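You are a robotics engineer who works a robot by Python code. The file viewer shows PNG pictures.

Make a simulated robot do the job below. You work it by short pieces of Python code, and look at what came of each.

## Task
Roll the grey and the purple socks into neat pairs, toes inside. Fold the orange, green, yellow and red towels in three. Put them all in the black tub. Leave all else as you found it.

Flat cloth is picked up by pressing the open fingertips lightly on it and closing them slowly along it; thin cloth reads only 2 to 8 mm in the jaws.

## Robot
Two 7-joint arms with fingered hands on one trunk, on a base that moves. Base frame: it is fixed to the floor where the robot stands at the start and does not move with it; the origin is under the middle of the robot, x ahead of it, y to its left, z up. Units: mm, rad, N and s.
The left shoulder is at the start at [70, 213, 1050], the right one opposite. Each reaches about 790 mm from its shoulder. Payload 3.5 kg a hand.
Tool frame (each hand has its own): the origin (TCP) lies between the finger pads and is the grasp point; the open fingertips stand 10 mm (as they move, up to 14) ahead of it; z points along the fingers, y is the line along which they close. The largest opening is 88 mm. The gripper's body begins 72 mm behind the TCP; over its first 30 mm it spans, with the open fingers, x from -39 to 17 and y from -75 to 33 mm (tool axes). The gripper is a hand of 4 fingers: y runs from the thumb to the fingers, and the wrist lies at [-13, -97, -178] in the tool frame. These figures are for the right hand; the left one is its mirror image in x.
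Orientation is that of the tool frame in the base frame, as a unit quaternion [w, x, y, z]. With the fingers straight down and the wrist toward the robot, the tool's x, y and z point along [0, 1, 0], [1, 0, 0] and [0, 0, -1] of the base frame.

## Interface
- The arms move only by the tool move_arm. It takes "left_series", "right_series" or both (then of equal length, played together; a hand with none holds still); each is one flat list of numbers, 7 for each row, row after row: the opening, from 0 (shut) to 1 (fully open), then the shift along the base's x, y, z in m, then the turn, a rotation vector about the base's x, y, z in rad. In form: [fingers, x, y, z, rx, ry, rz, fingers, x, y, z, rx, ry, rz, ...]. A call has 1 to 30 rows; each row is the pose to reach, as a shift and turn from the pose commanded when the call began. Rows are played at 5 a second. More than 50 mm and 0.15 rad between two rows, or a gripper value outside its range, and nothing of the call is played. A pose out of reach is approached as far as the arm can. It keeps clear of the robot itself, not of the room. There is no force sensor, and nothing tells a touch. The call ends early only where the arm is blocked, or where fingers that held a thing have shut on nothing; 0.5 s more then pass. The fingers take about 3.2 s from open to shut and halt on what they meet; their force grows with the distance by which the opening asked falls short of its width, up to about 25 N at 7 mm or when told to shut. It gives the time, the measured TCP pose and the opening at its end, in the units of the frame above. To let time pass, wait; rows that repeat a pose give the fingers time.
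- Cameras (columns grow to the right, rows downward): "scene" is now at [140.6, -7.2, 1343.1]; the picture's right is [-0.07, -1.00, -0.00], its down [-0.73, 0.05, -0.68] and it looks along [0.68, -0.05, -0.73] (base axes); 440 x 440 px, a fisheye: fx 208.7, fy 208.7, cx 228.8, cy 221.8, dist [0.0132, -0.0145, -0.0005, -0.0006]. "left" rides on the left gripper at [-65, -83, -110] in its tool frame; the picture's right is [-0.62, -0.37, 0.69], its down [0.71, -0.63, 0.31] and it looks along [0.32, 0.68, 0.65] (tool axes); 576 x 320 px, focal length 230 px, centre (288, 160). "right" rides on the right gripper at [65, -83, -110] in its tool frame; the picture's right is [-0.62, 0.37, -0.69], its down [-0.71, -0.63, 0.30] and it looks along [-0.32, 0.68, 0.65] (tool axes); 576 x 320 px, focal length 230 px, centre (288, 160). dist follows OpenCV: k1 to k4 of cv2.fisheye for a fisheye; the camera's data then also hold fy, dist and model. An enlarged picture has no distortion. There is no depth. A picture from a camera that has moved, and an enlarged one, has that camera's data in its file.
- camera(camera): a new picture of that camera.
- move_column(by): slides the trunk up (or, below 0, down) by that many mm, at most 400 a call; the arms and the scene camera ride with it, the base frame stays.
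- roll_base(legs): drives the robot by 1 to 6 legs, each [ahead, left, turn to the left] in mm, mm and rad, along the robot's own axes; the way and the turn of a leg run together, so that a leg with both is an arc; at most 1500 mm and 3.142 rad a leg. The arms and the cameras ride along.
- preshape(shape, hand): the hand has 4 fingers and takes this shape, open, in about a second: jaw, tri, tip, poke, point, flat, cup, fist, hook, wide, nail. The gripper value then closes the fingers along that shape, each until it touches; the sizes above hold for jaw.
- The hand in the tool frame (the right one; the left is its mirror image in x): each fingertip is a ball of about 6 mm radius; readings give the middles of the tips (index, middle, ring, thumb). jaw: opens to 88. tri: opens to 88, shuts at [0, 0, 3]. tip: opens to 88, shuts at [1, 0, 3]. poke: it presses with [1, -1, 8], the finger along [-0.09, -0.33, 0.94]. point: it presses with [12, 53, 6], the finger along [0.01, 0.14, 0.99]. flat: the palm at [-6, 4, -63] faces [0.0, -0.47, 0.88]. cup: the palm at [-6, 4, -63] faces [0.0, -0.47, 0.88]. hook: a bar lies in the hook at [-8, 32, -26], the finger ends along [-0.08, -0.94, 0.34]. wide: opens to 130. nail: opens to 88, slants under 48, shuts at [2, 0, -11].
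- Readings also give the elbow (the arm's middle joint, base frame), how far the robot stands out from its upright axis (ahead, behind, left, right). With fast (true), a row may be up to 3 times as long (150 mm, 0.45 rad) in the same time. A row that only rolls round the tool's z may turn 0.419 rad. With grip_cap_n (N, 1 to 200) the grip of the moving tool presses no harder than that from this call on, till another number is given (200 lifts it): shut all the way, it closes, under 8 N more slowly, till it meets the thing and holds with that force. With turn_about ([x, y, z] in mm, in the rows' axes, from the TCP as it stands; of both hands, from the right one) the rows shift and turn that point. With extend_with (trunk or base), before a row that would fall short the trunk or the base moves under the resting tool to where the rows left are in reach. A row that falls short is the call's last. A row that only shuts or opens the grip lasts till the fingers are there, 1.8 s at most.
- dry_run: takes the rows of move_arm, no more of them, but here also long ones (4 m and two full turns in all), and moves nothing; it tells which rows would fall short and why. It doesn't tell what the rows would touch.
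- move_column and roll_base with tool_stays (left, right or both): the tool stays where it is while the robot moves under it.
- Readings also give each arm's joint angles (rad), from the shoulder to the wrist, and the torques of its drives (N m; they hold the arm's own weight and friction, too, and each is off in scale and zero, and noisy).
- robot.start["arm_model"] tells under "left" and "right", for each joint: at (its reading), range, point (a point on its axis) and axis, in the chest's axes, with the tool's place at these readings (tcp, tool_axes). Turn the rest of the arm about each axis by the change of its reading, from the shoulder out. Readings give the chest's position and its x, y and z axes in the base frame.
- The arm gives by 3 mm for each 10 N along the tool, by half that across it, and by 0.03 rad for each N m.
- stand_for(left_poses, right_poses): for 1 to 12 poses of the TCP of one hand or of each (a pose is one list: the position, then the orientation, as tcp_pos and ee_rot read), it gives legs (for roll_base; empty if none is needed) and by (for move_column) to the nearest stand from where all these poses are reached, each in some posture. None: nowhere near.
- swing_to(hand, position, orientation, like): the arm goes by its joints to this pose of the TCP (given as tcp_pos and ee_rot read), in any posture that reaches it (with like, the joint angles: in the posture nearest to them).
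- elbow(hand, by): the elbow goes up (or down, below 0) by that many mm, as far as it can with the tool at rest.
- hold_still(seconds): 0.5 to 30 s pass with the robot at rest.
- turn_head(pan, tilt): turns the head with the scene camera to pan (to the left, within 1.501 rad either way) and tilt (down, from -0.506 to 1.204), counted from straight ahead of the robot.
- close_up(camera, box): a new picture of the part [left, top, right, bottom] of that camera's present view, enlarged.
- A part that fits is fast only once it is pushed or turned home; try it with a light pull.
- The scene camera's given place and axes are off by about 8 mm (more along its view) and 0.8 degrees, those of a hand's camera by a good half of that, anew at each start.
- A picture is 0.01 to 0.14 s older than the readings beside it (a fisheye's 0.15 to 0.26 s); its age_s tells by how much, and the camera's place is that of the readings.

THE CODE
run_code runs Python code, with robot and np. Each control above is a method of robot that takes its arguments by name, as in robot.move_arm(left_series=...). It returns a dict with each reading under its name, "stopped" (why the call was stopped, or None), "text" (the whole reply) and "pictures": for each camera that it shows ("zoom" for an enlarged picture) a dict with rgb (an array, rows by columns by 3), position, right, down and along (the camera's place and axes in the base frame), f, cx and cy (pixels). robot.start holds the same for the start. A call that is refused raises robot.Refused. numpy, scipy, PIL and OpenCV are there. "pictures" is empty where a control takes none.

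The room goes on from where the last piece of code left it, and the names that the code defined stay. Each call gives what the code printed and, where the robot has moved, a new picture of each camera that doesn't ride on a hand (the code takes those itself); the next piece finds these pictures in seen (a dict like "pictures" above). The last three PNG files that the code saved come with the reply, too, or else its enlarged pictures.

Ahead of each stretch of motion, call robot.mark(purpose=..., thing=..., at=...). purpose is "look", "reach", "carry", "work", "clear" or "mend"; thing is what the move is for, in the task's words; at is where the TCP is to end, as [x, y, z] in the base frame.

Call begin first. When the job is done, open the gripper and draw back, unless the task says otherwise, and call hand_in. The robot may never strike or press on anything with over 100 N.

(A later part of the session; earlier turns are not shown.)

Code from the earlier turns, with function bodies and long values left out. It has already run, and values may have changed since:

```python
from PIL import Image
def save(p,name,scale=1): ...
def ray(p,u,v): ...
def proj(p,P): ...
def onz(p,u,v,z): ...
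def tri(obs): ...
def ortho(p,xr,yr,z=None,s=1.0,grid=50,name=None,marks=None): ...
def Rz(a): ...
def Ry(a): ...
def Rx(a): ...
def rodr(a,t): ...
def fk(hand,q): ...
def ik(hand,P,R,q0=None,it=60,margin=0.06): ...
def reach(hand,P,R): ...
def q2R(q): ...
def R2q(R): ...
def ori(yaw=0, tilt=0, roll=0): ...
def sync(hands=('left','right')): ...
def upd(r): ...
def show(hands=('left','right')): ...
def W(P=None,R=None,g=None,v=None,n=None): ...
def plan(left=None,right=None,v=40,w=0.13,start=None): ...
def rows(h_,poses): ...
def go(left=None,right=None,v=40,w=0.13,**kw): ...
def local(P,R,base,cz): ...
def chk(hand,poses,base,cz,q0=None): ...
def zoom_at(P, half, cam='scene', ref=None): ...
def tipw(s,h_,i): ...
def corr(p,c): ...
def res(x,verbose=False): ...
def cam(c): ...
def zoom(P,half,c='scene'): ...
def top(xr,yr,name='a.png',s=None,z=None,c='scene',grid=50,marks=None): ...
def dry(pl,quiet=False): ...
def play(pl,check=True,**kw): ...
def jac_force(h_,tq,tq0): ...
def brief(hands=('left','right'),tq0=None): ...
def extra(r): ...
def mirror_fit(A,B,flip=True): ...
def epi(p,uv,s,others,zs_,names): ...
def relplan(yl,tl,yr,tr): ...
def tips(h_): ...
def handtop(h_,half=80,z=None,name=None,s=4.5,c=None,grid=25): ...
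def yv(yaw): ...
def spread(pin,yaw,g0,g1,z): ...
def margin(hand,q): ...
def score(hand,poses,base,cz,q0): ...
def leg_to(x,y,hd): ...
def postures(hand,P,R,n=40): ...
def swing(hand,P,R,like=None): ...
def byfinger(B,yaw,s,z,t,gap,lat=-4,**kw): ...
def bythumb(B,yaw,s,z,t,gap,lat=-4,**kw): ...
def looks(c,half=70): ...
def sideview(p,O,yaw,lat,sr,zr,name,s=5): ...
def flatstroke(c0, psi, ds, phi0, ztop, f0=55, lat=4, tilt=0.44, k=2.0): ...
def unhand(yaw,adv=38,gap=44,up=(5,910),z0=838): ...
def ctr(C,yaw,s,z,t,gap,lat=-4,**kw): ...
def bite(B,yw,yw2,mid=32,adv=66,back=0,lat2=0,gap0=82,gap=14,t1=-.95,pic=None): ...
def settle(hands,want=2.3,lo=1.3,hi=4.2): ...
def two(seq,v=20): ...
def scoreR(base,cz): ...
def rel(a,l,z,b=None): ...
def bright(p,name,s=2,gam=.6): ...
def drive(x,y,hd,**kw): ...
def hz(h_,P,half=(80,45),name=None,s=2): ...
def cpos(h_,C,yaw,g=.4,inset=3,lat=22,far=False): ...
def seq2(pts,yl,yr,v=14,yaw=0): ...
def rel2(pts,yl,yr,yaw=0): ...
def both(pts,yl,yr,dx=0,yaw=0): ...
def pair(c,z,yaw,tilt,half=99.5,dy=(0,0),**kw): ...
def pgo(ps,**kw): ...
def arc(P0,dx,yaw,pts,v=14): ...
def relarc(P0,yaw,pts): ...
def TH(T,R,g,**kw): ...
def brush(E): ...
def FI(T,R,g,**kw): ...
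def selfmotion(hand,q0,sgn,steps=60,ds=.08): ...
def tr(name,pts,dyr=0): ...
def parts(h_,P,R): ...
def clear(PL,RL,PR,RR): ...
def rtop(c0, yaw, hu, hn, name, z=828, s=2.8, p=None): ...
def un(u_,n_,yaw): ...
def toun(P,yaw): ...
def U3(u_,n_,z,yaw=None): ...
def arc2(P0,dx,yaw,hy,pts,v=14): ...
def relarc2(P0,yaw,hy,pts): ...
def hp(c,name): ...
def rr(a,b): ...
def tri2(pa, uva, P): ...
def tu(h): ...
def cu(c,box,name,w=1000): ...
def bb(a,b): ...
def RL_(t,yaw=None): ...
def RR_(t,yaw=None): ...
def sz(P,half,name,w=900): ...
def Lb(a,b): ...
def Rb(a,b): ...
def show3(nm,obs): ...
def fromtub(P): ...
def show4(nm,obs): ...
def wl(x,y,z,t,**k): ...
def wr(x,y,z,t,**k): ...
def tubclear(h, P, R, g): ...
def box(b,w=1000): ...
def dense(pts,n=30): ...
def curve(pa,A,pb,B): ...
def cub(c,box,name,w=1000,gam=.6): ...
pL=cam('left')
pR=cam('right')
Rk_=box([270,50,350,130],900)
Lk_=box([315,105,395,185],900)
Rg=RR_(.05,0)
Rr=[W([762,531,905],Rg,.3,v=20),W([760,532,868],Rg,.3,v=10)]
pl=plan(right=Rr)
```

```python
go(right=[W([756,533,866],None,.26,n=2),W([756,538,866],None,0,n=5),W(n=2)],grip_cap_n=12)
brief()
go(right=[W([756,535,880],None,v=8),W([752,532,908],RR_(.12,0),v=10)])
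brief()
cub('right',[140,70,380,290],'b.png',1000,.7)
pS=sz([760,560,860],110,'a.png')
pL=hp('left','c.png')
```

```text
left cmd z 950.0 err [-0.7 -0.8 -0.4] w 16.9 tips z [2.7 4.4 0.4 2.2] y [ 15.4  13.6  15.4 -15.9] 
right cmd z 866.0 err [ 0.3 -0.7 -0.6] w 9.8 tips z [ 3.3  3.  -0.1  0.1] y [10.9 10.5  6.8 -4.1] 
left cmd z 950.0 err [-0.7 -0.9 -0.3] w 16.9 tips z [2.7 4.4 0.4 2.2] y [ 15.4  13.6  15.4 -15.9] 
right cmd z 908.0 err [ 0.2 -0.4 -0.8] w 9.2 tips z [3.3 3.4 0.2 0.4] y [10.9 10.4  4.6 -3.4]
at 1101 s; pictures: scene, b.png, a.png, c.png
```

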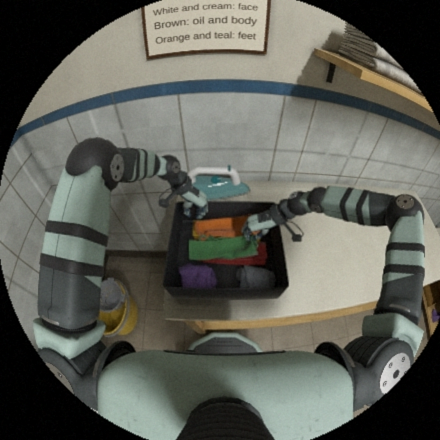

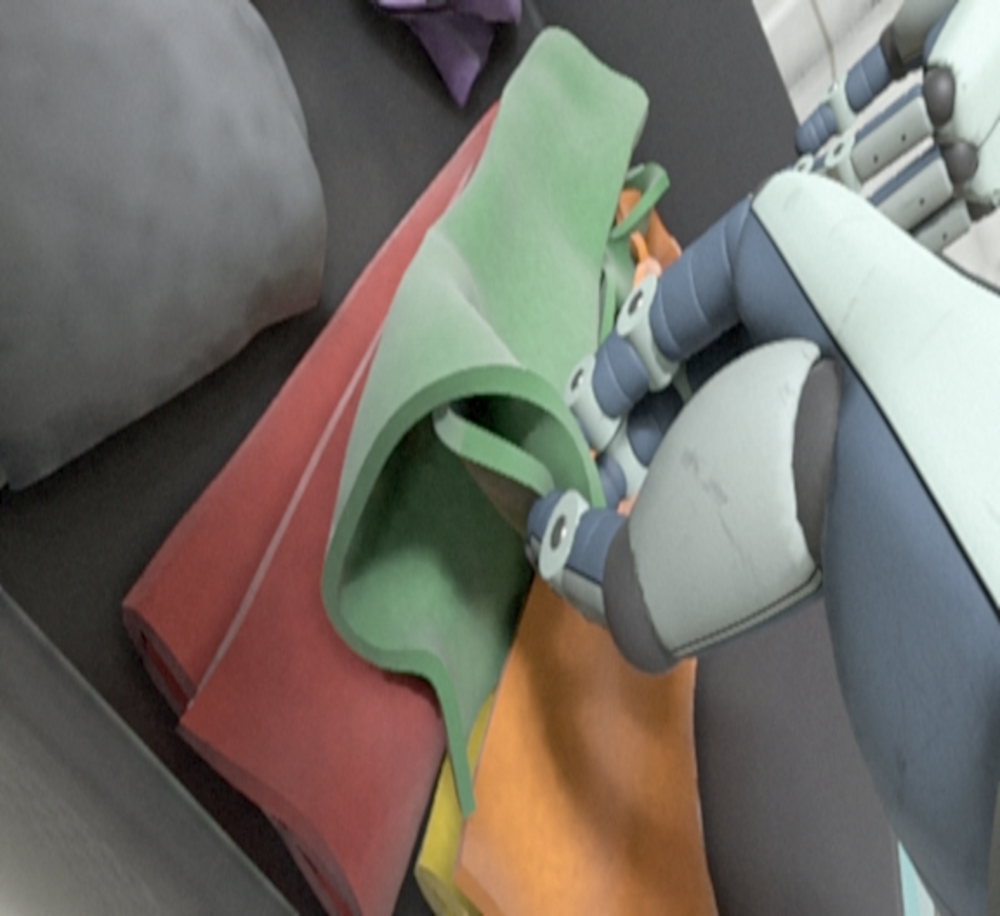

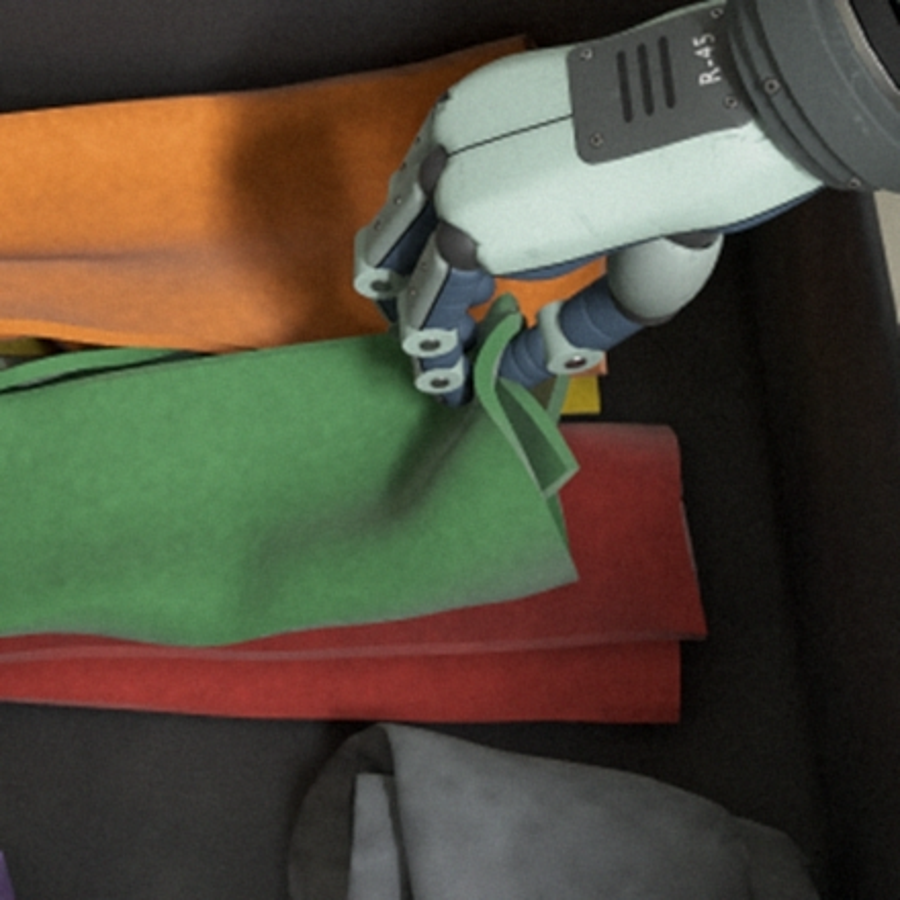

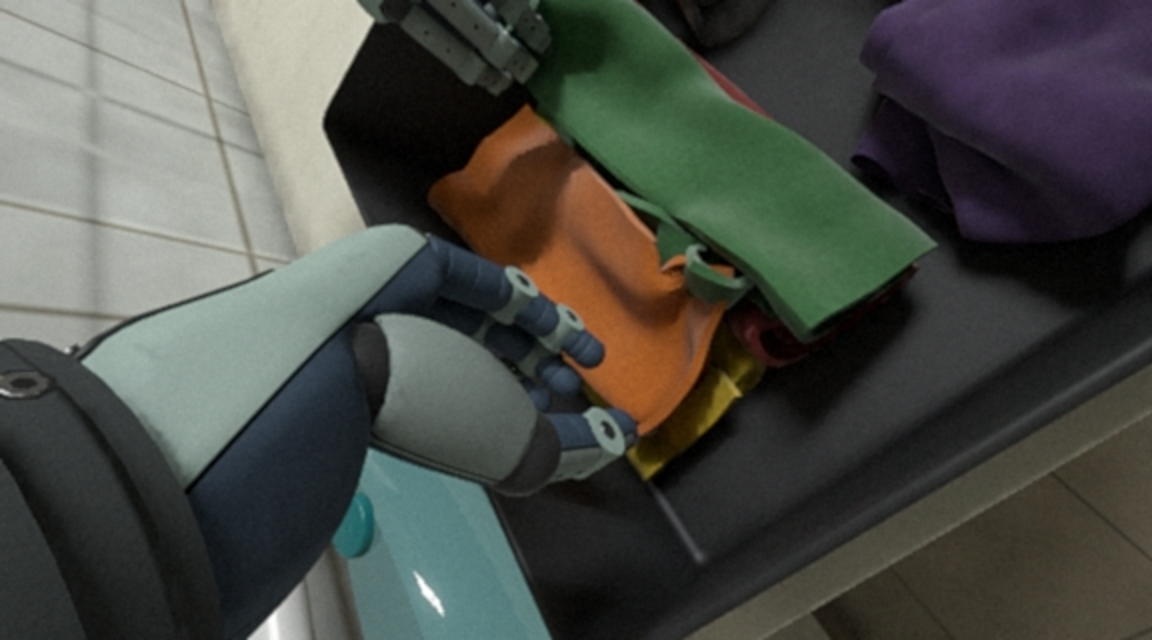

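```python
Rr=[W([754,533,886],RR_(.08,0),v=10),W([755,533,868],RR_(0,0),v=9),FI([755,539,864],RR_(-.1,0),.28,n=4),FI([755,532,866],RR_(-.2,0),.28,v=7),FI([755,533,905],RR_(-.2,0),.28,v=15),W([765,510,945],RR_(-.1,0),.28,v=25)]
pl=plan(right=Rr); print([tubclear('right',*p) for p in pl['right']])
play(pl); brief()
cub('right',[110,110,330,280],'b.png',1100,.7)
pS=sz([790,620,860],160,'a.png')
pL=hp('left','c.png')
```

```text
[31, 32, 33, 30, 27, 24, 26, 28, 30, 29, 28, 27, 28, 31, 37, 42, 44]
left cmd z 950.0 err [-0.5 -0.4 -0.4] w 16.9 tips z [2.7 4.4 0.4 2.2] y [ 15.4  13.6  15.4 -15.9] 
right cmd z 945.0 err [ 0.6 -0.1 -0.7] w 24.9 tips z [ 2.3  3.3 -0.6  1.8] y [ 18.   18.2  19.7 -19.7]
at 1105 s; pictures: scene, b.png, a.png, c.png
```

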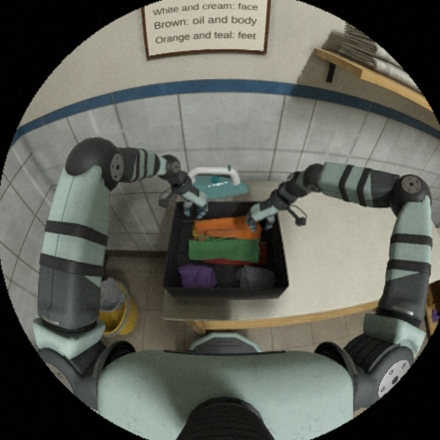

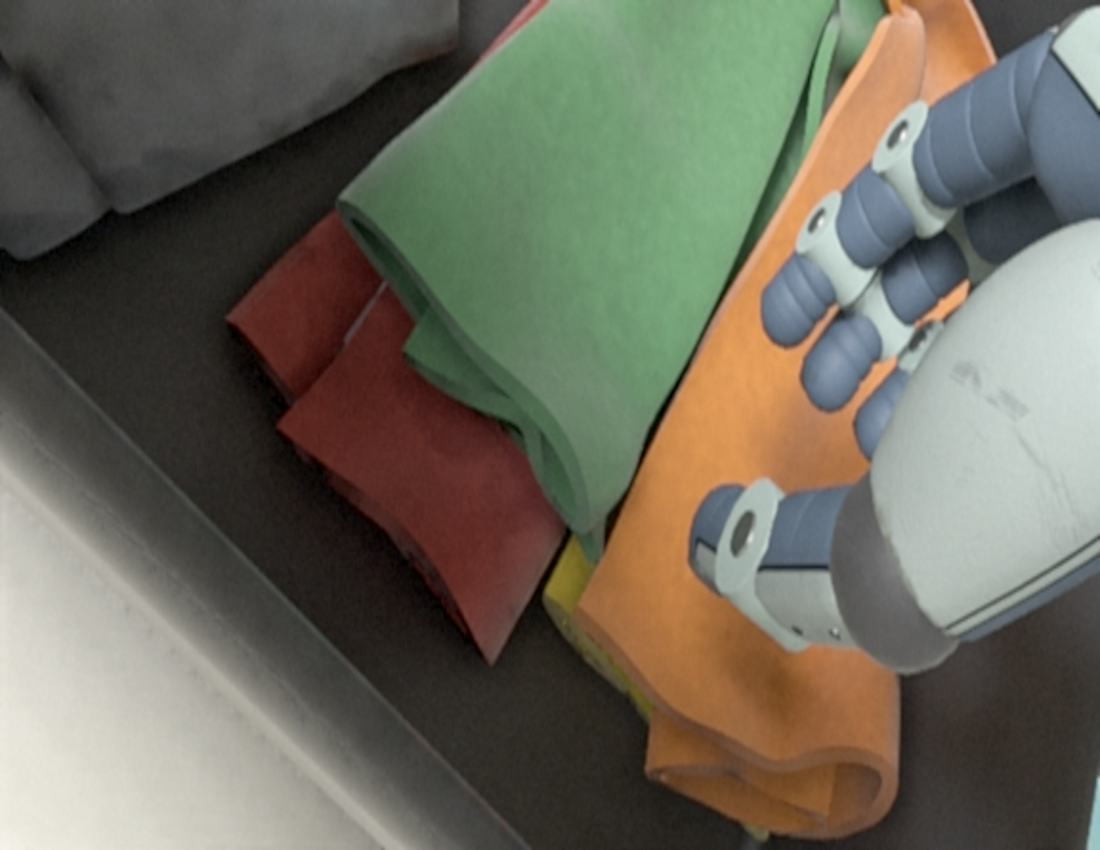

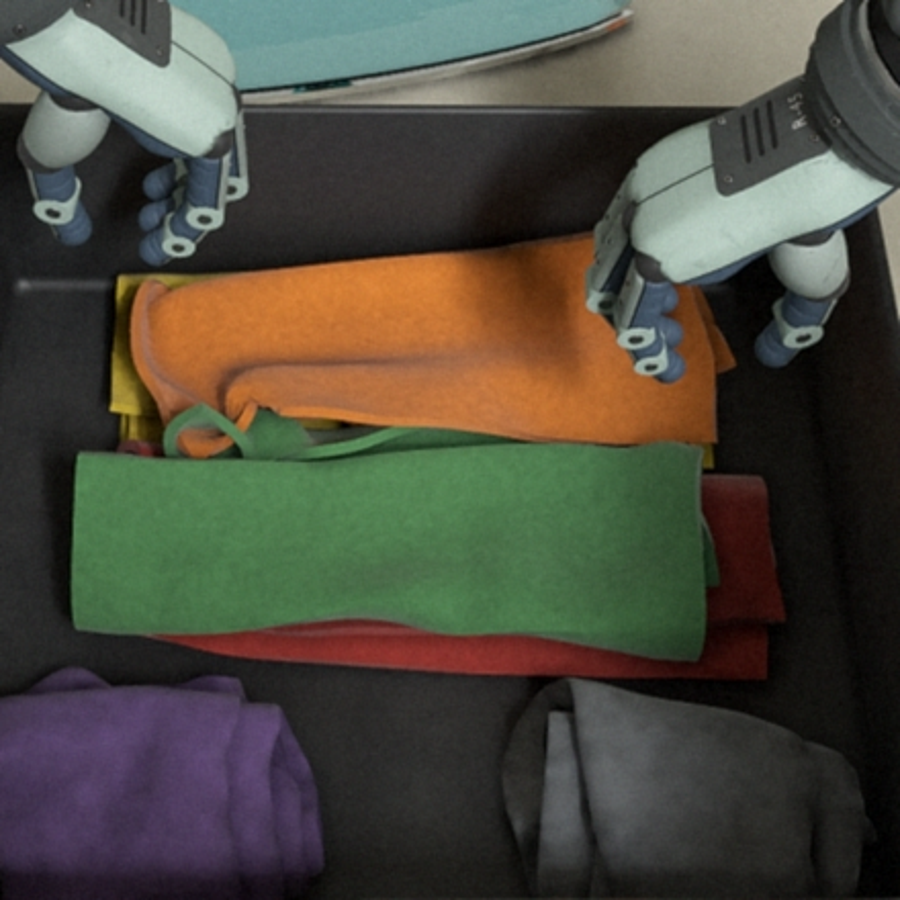

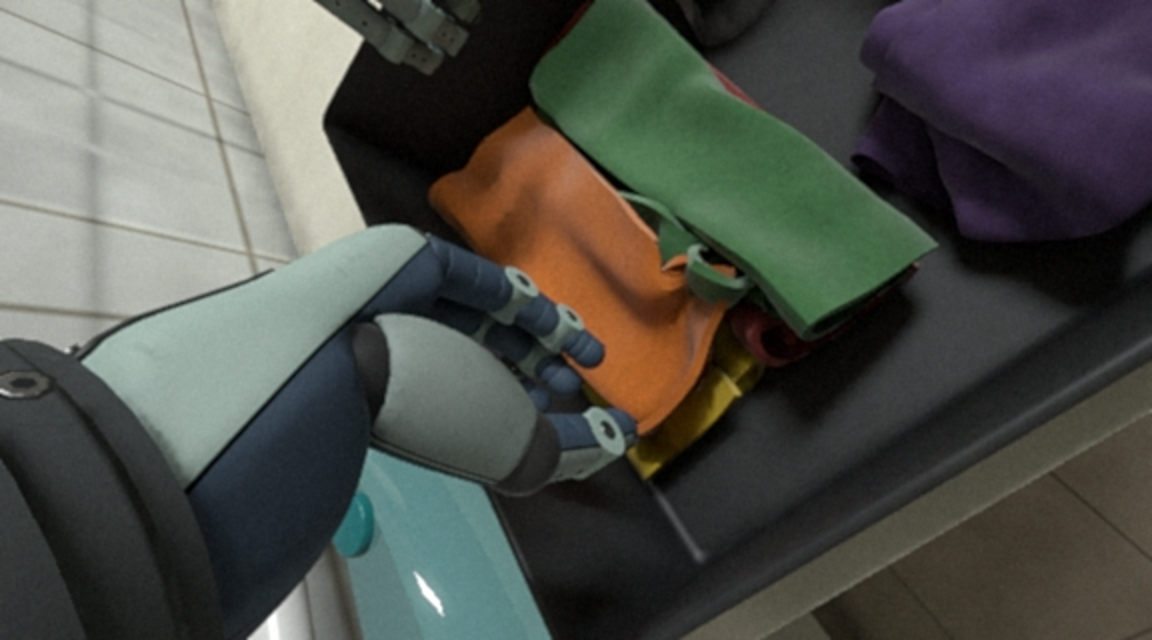

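```python
p=zoom([650,620,860],(170,170)); im=np.asarray(p['rgb']).astype(float); Image.fromarray((255*(im/255)**.6).astype(np.uint8)).resize((1000,1000),Image.BICUBIC).save('a.png')
cub('right',[0,0,300,170],'b.png',1100,.55)
cub('left',[330,0,576,140],'c.png',1100,.55)
```

```text
at 1105 s; pictures: a.png, b.png, c.png
```

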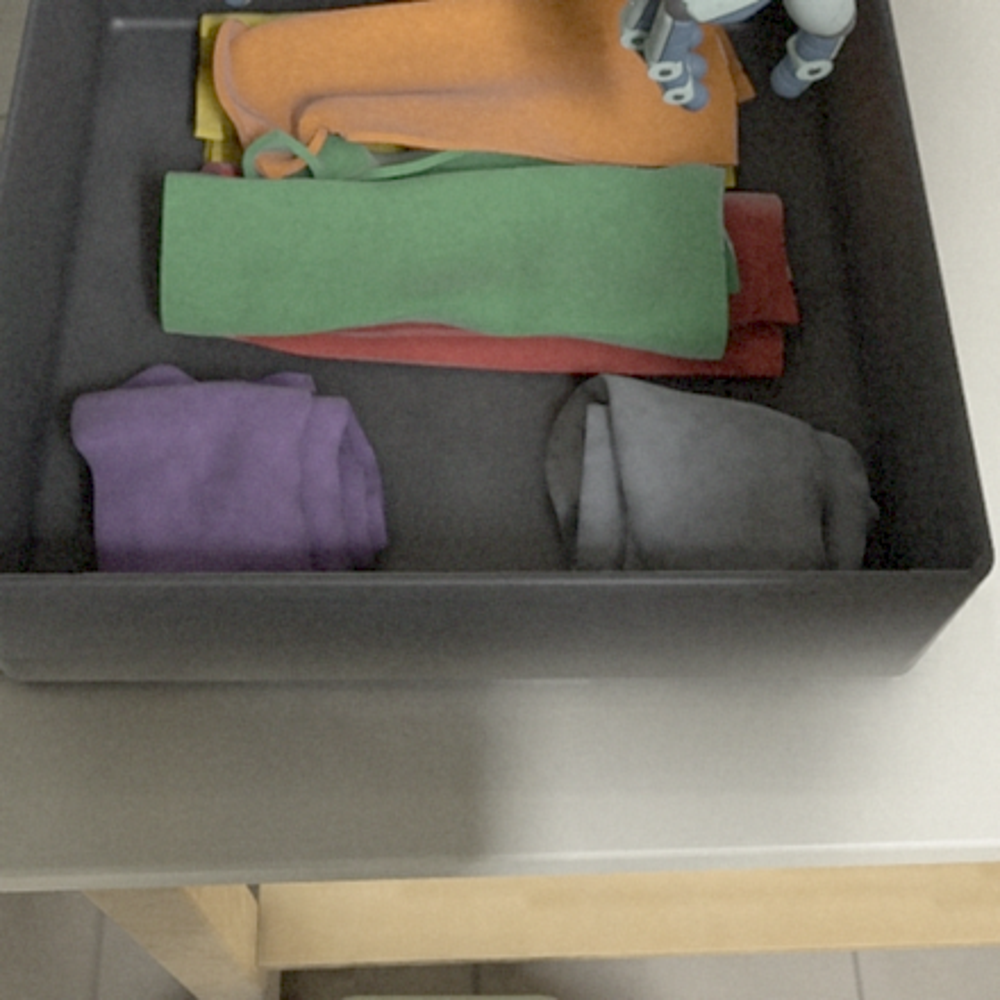

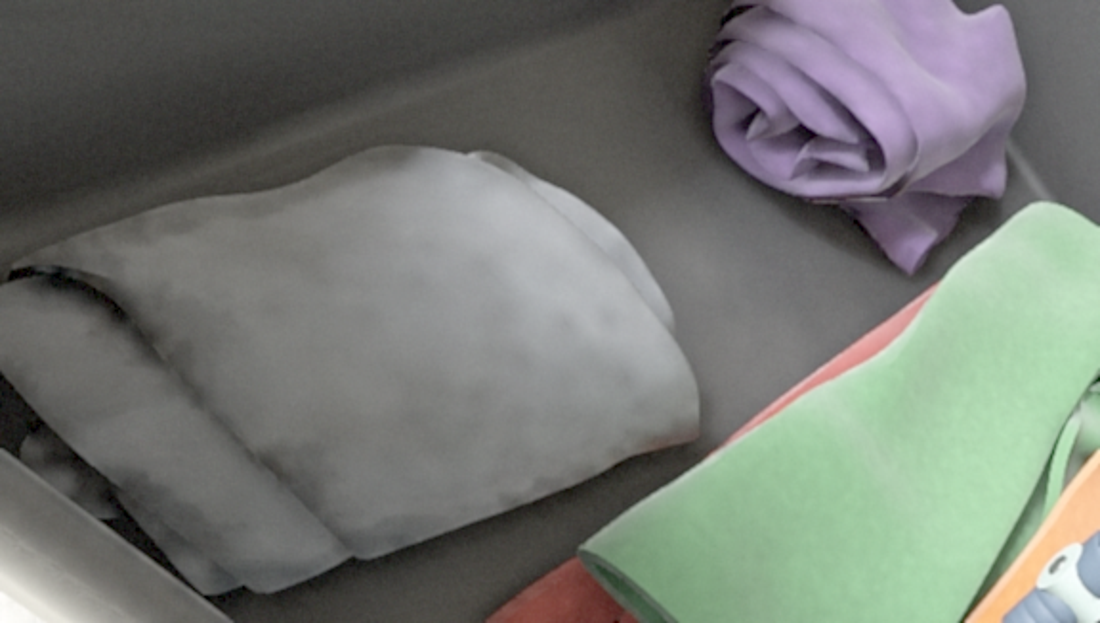

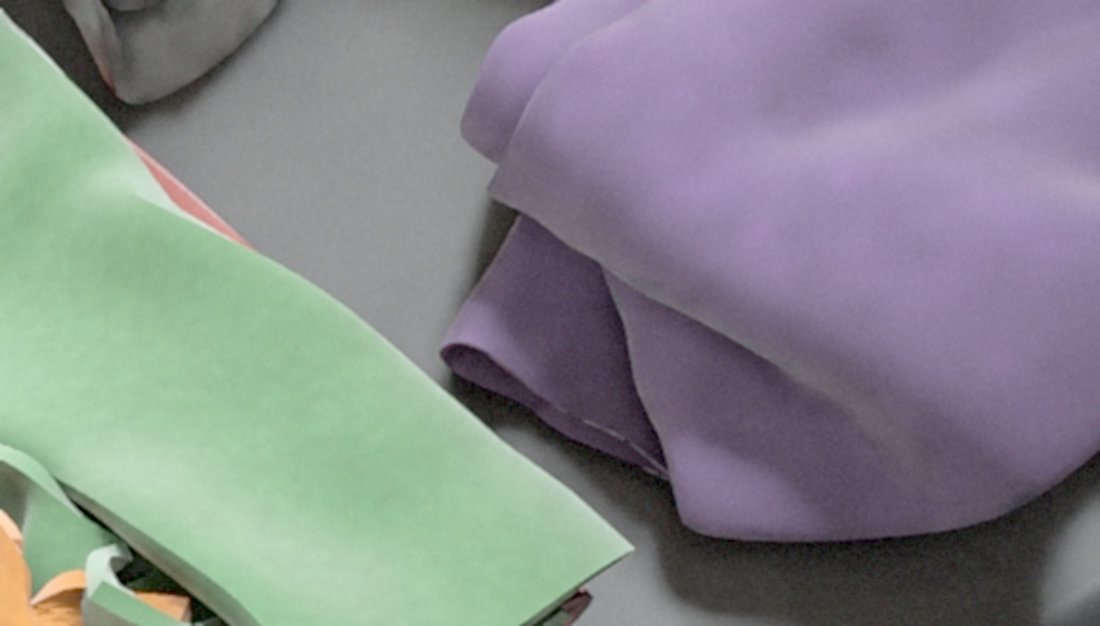

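```python
robot.mark(purpose="clear",thing="black tub",at=[680.,370.,1070.])
L=[W([795,750,1010],ori(-1.25,-.1),.45,v=30),W([690,860,1070],ori(-.5,0),1,v=30,n=9)]
Rr=[W([755,490,1008],ori(1.25,-.05),.5,v=30),W([680,370,1070],ori(.5,0),1,v=30,n=9)]
pl=plan(L,Rr); print(min(tubclear('left',*p) for p in pl['left']),min(tubclear('right',*p) for p in pl['right']))
play(pl); brief()
p=zoom([730,620,870],(230,230)); im=np.asarray(p['rgb']).astype(float); Image.fromarray((255*(im/255)**.7).astype(np.uint8)).resize((1000,1000),Image.BICUBIC).save('a.png')
top((560,900),(430,810),'b.png',z=855,grid=50,s=2.7)
p0=robot.start['pictures']['scene']; pn=cam('scene')
Image.fromarray(np.hstack([np.asarray(p0['rgb']).astype(np.uint8),np.asarray(pn['rgb']).astype(np.uint8)])).resize((1540,770),Image.BICUBIC).save('c.png')
```

```text
49 45
left cmd z 1070.0 err [-1.  -1.5 -0.1] w 82.0 tips z [ 2.7  3.4 -0.2  1.4] y [ 48.3  50.5  49.8 -51. ] 
right cmd z 1070.0 err [-0.5 -0.2  0. ] w 81.6 tips z [ 1.8  3.2 -0.9  1.9] y [ 49.4  50.   50.4 -49.9]
at 1111 s; pictures: scene, a.png, b.png, c.png
```

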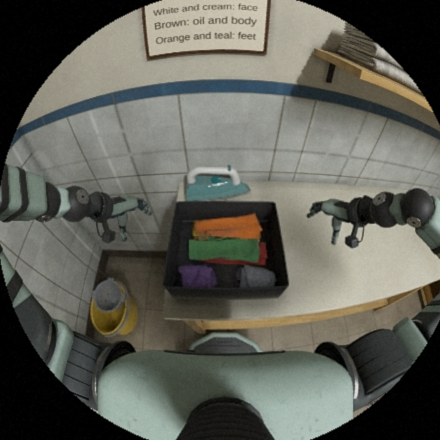

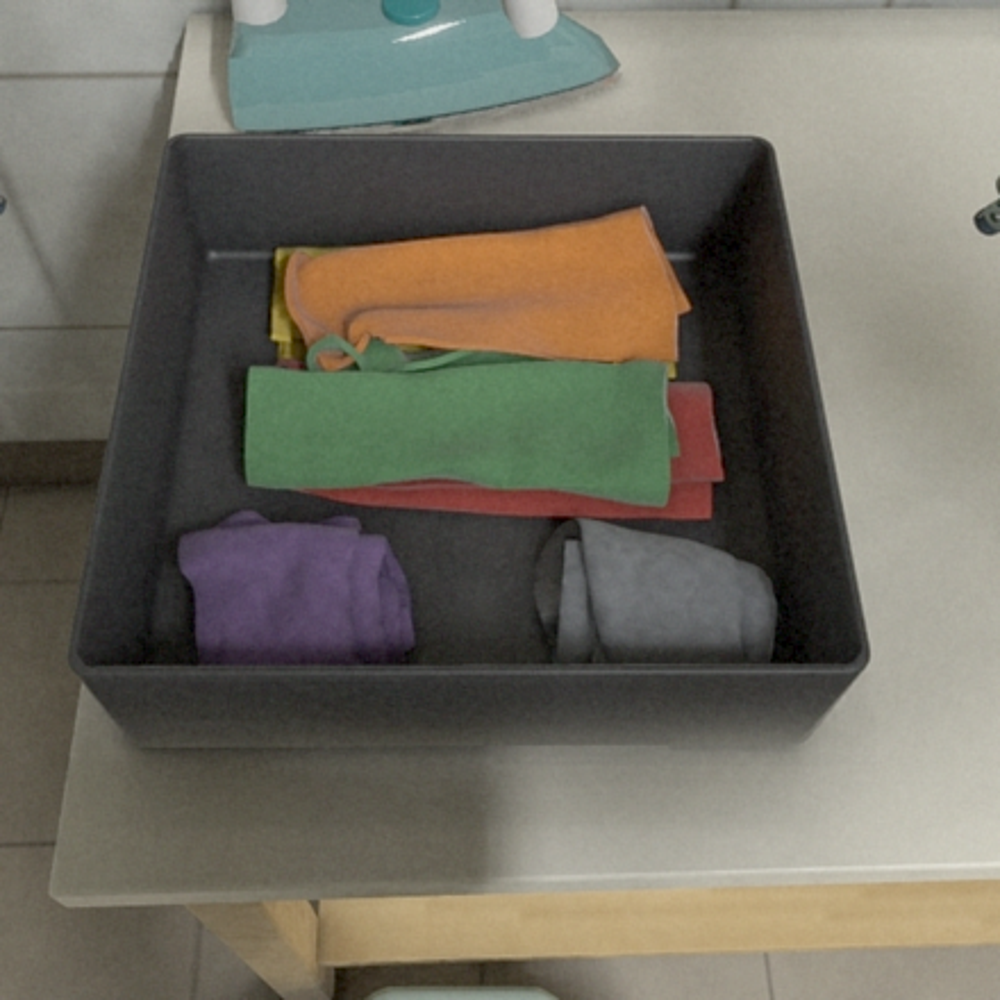

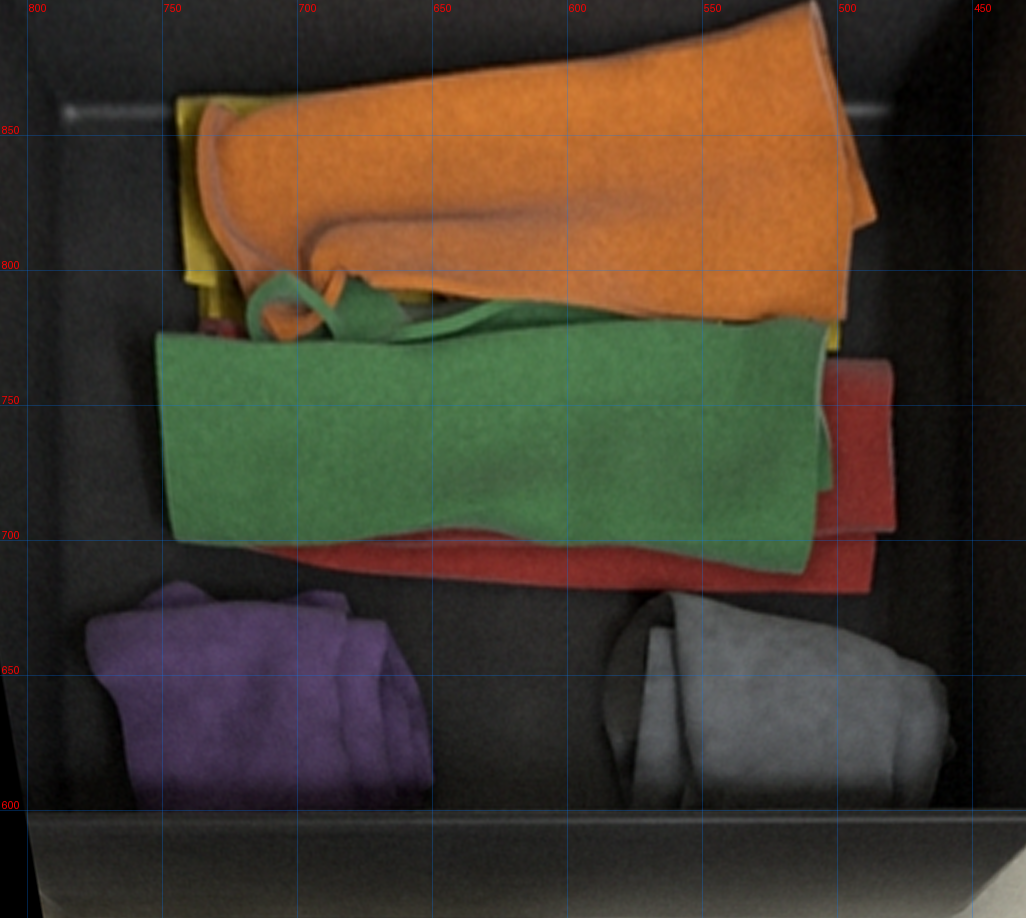

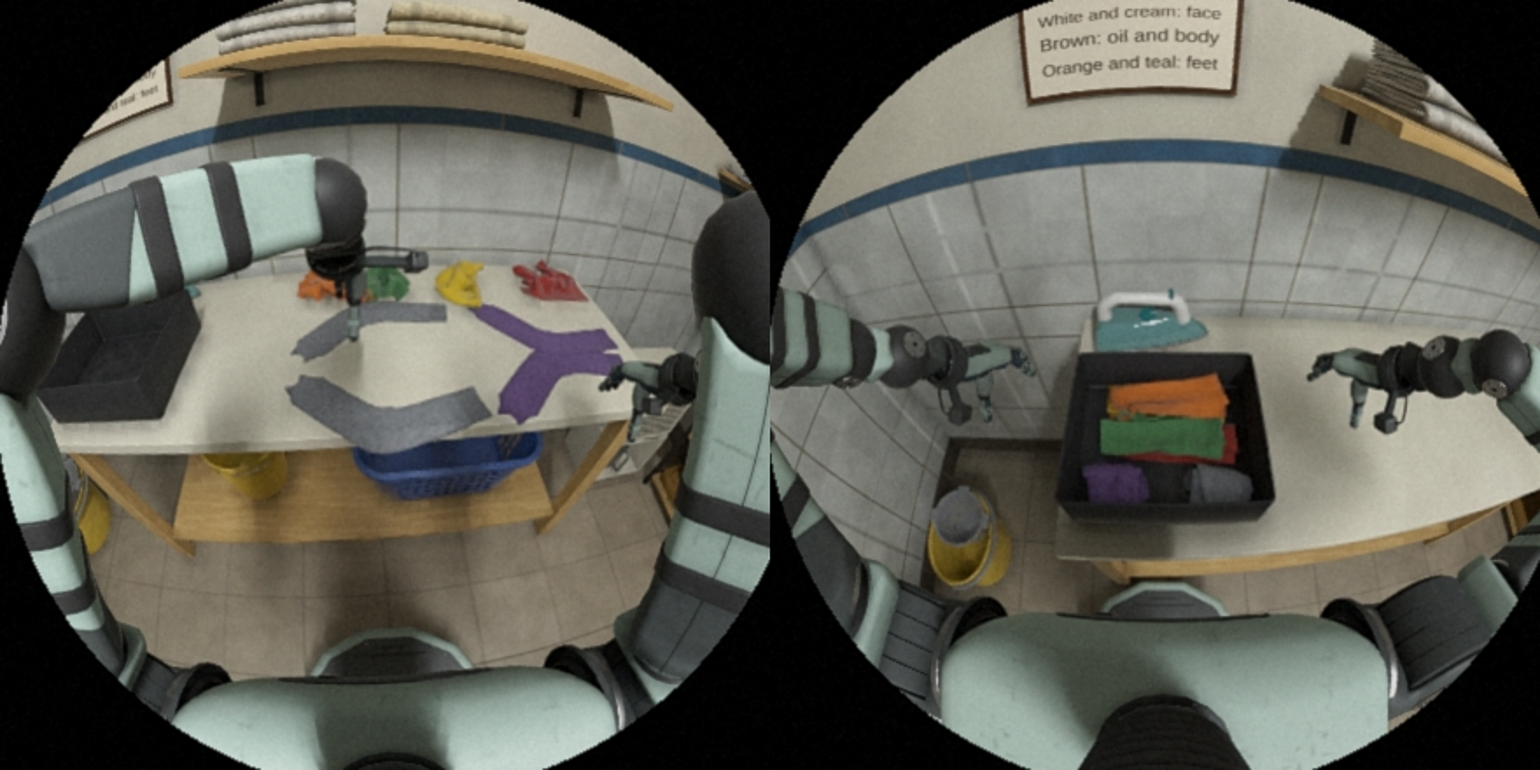

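Request:
hand_in()

```text
Handed in.
```

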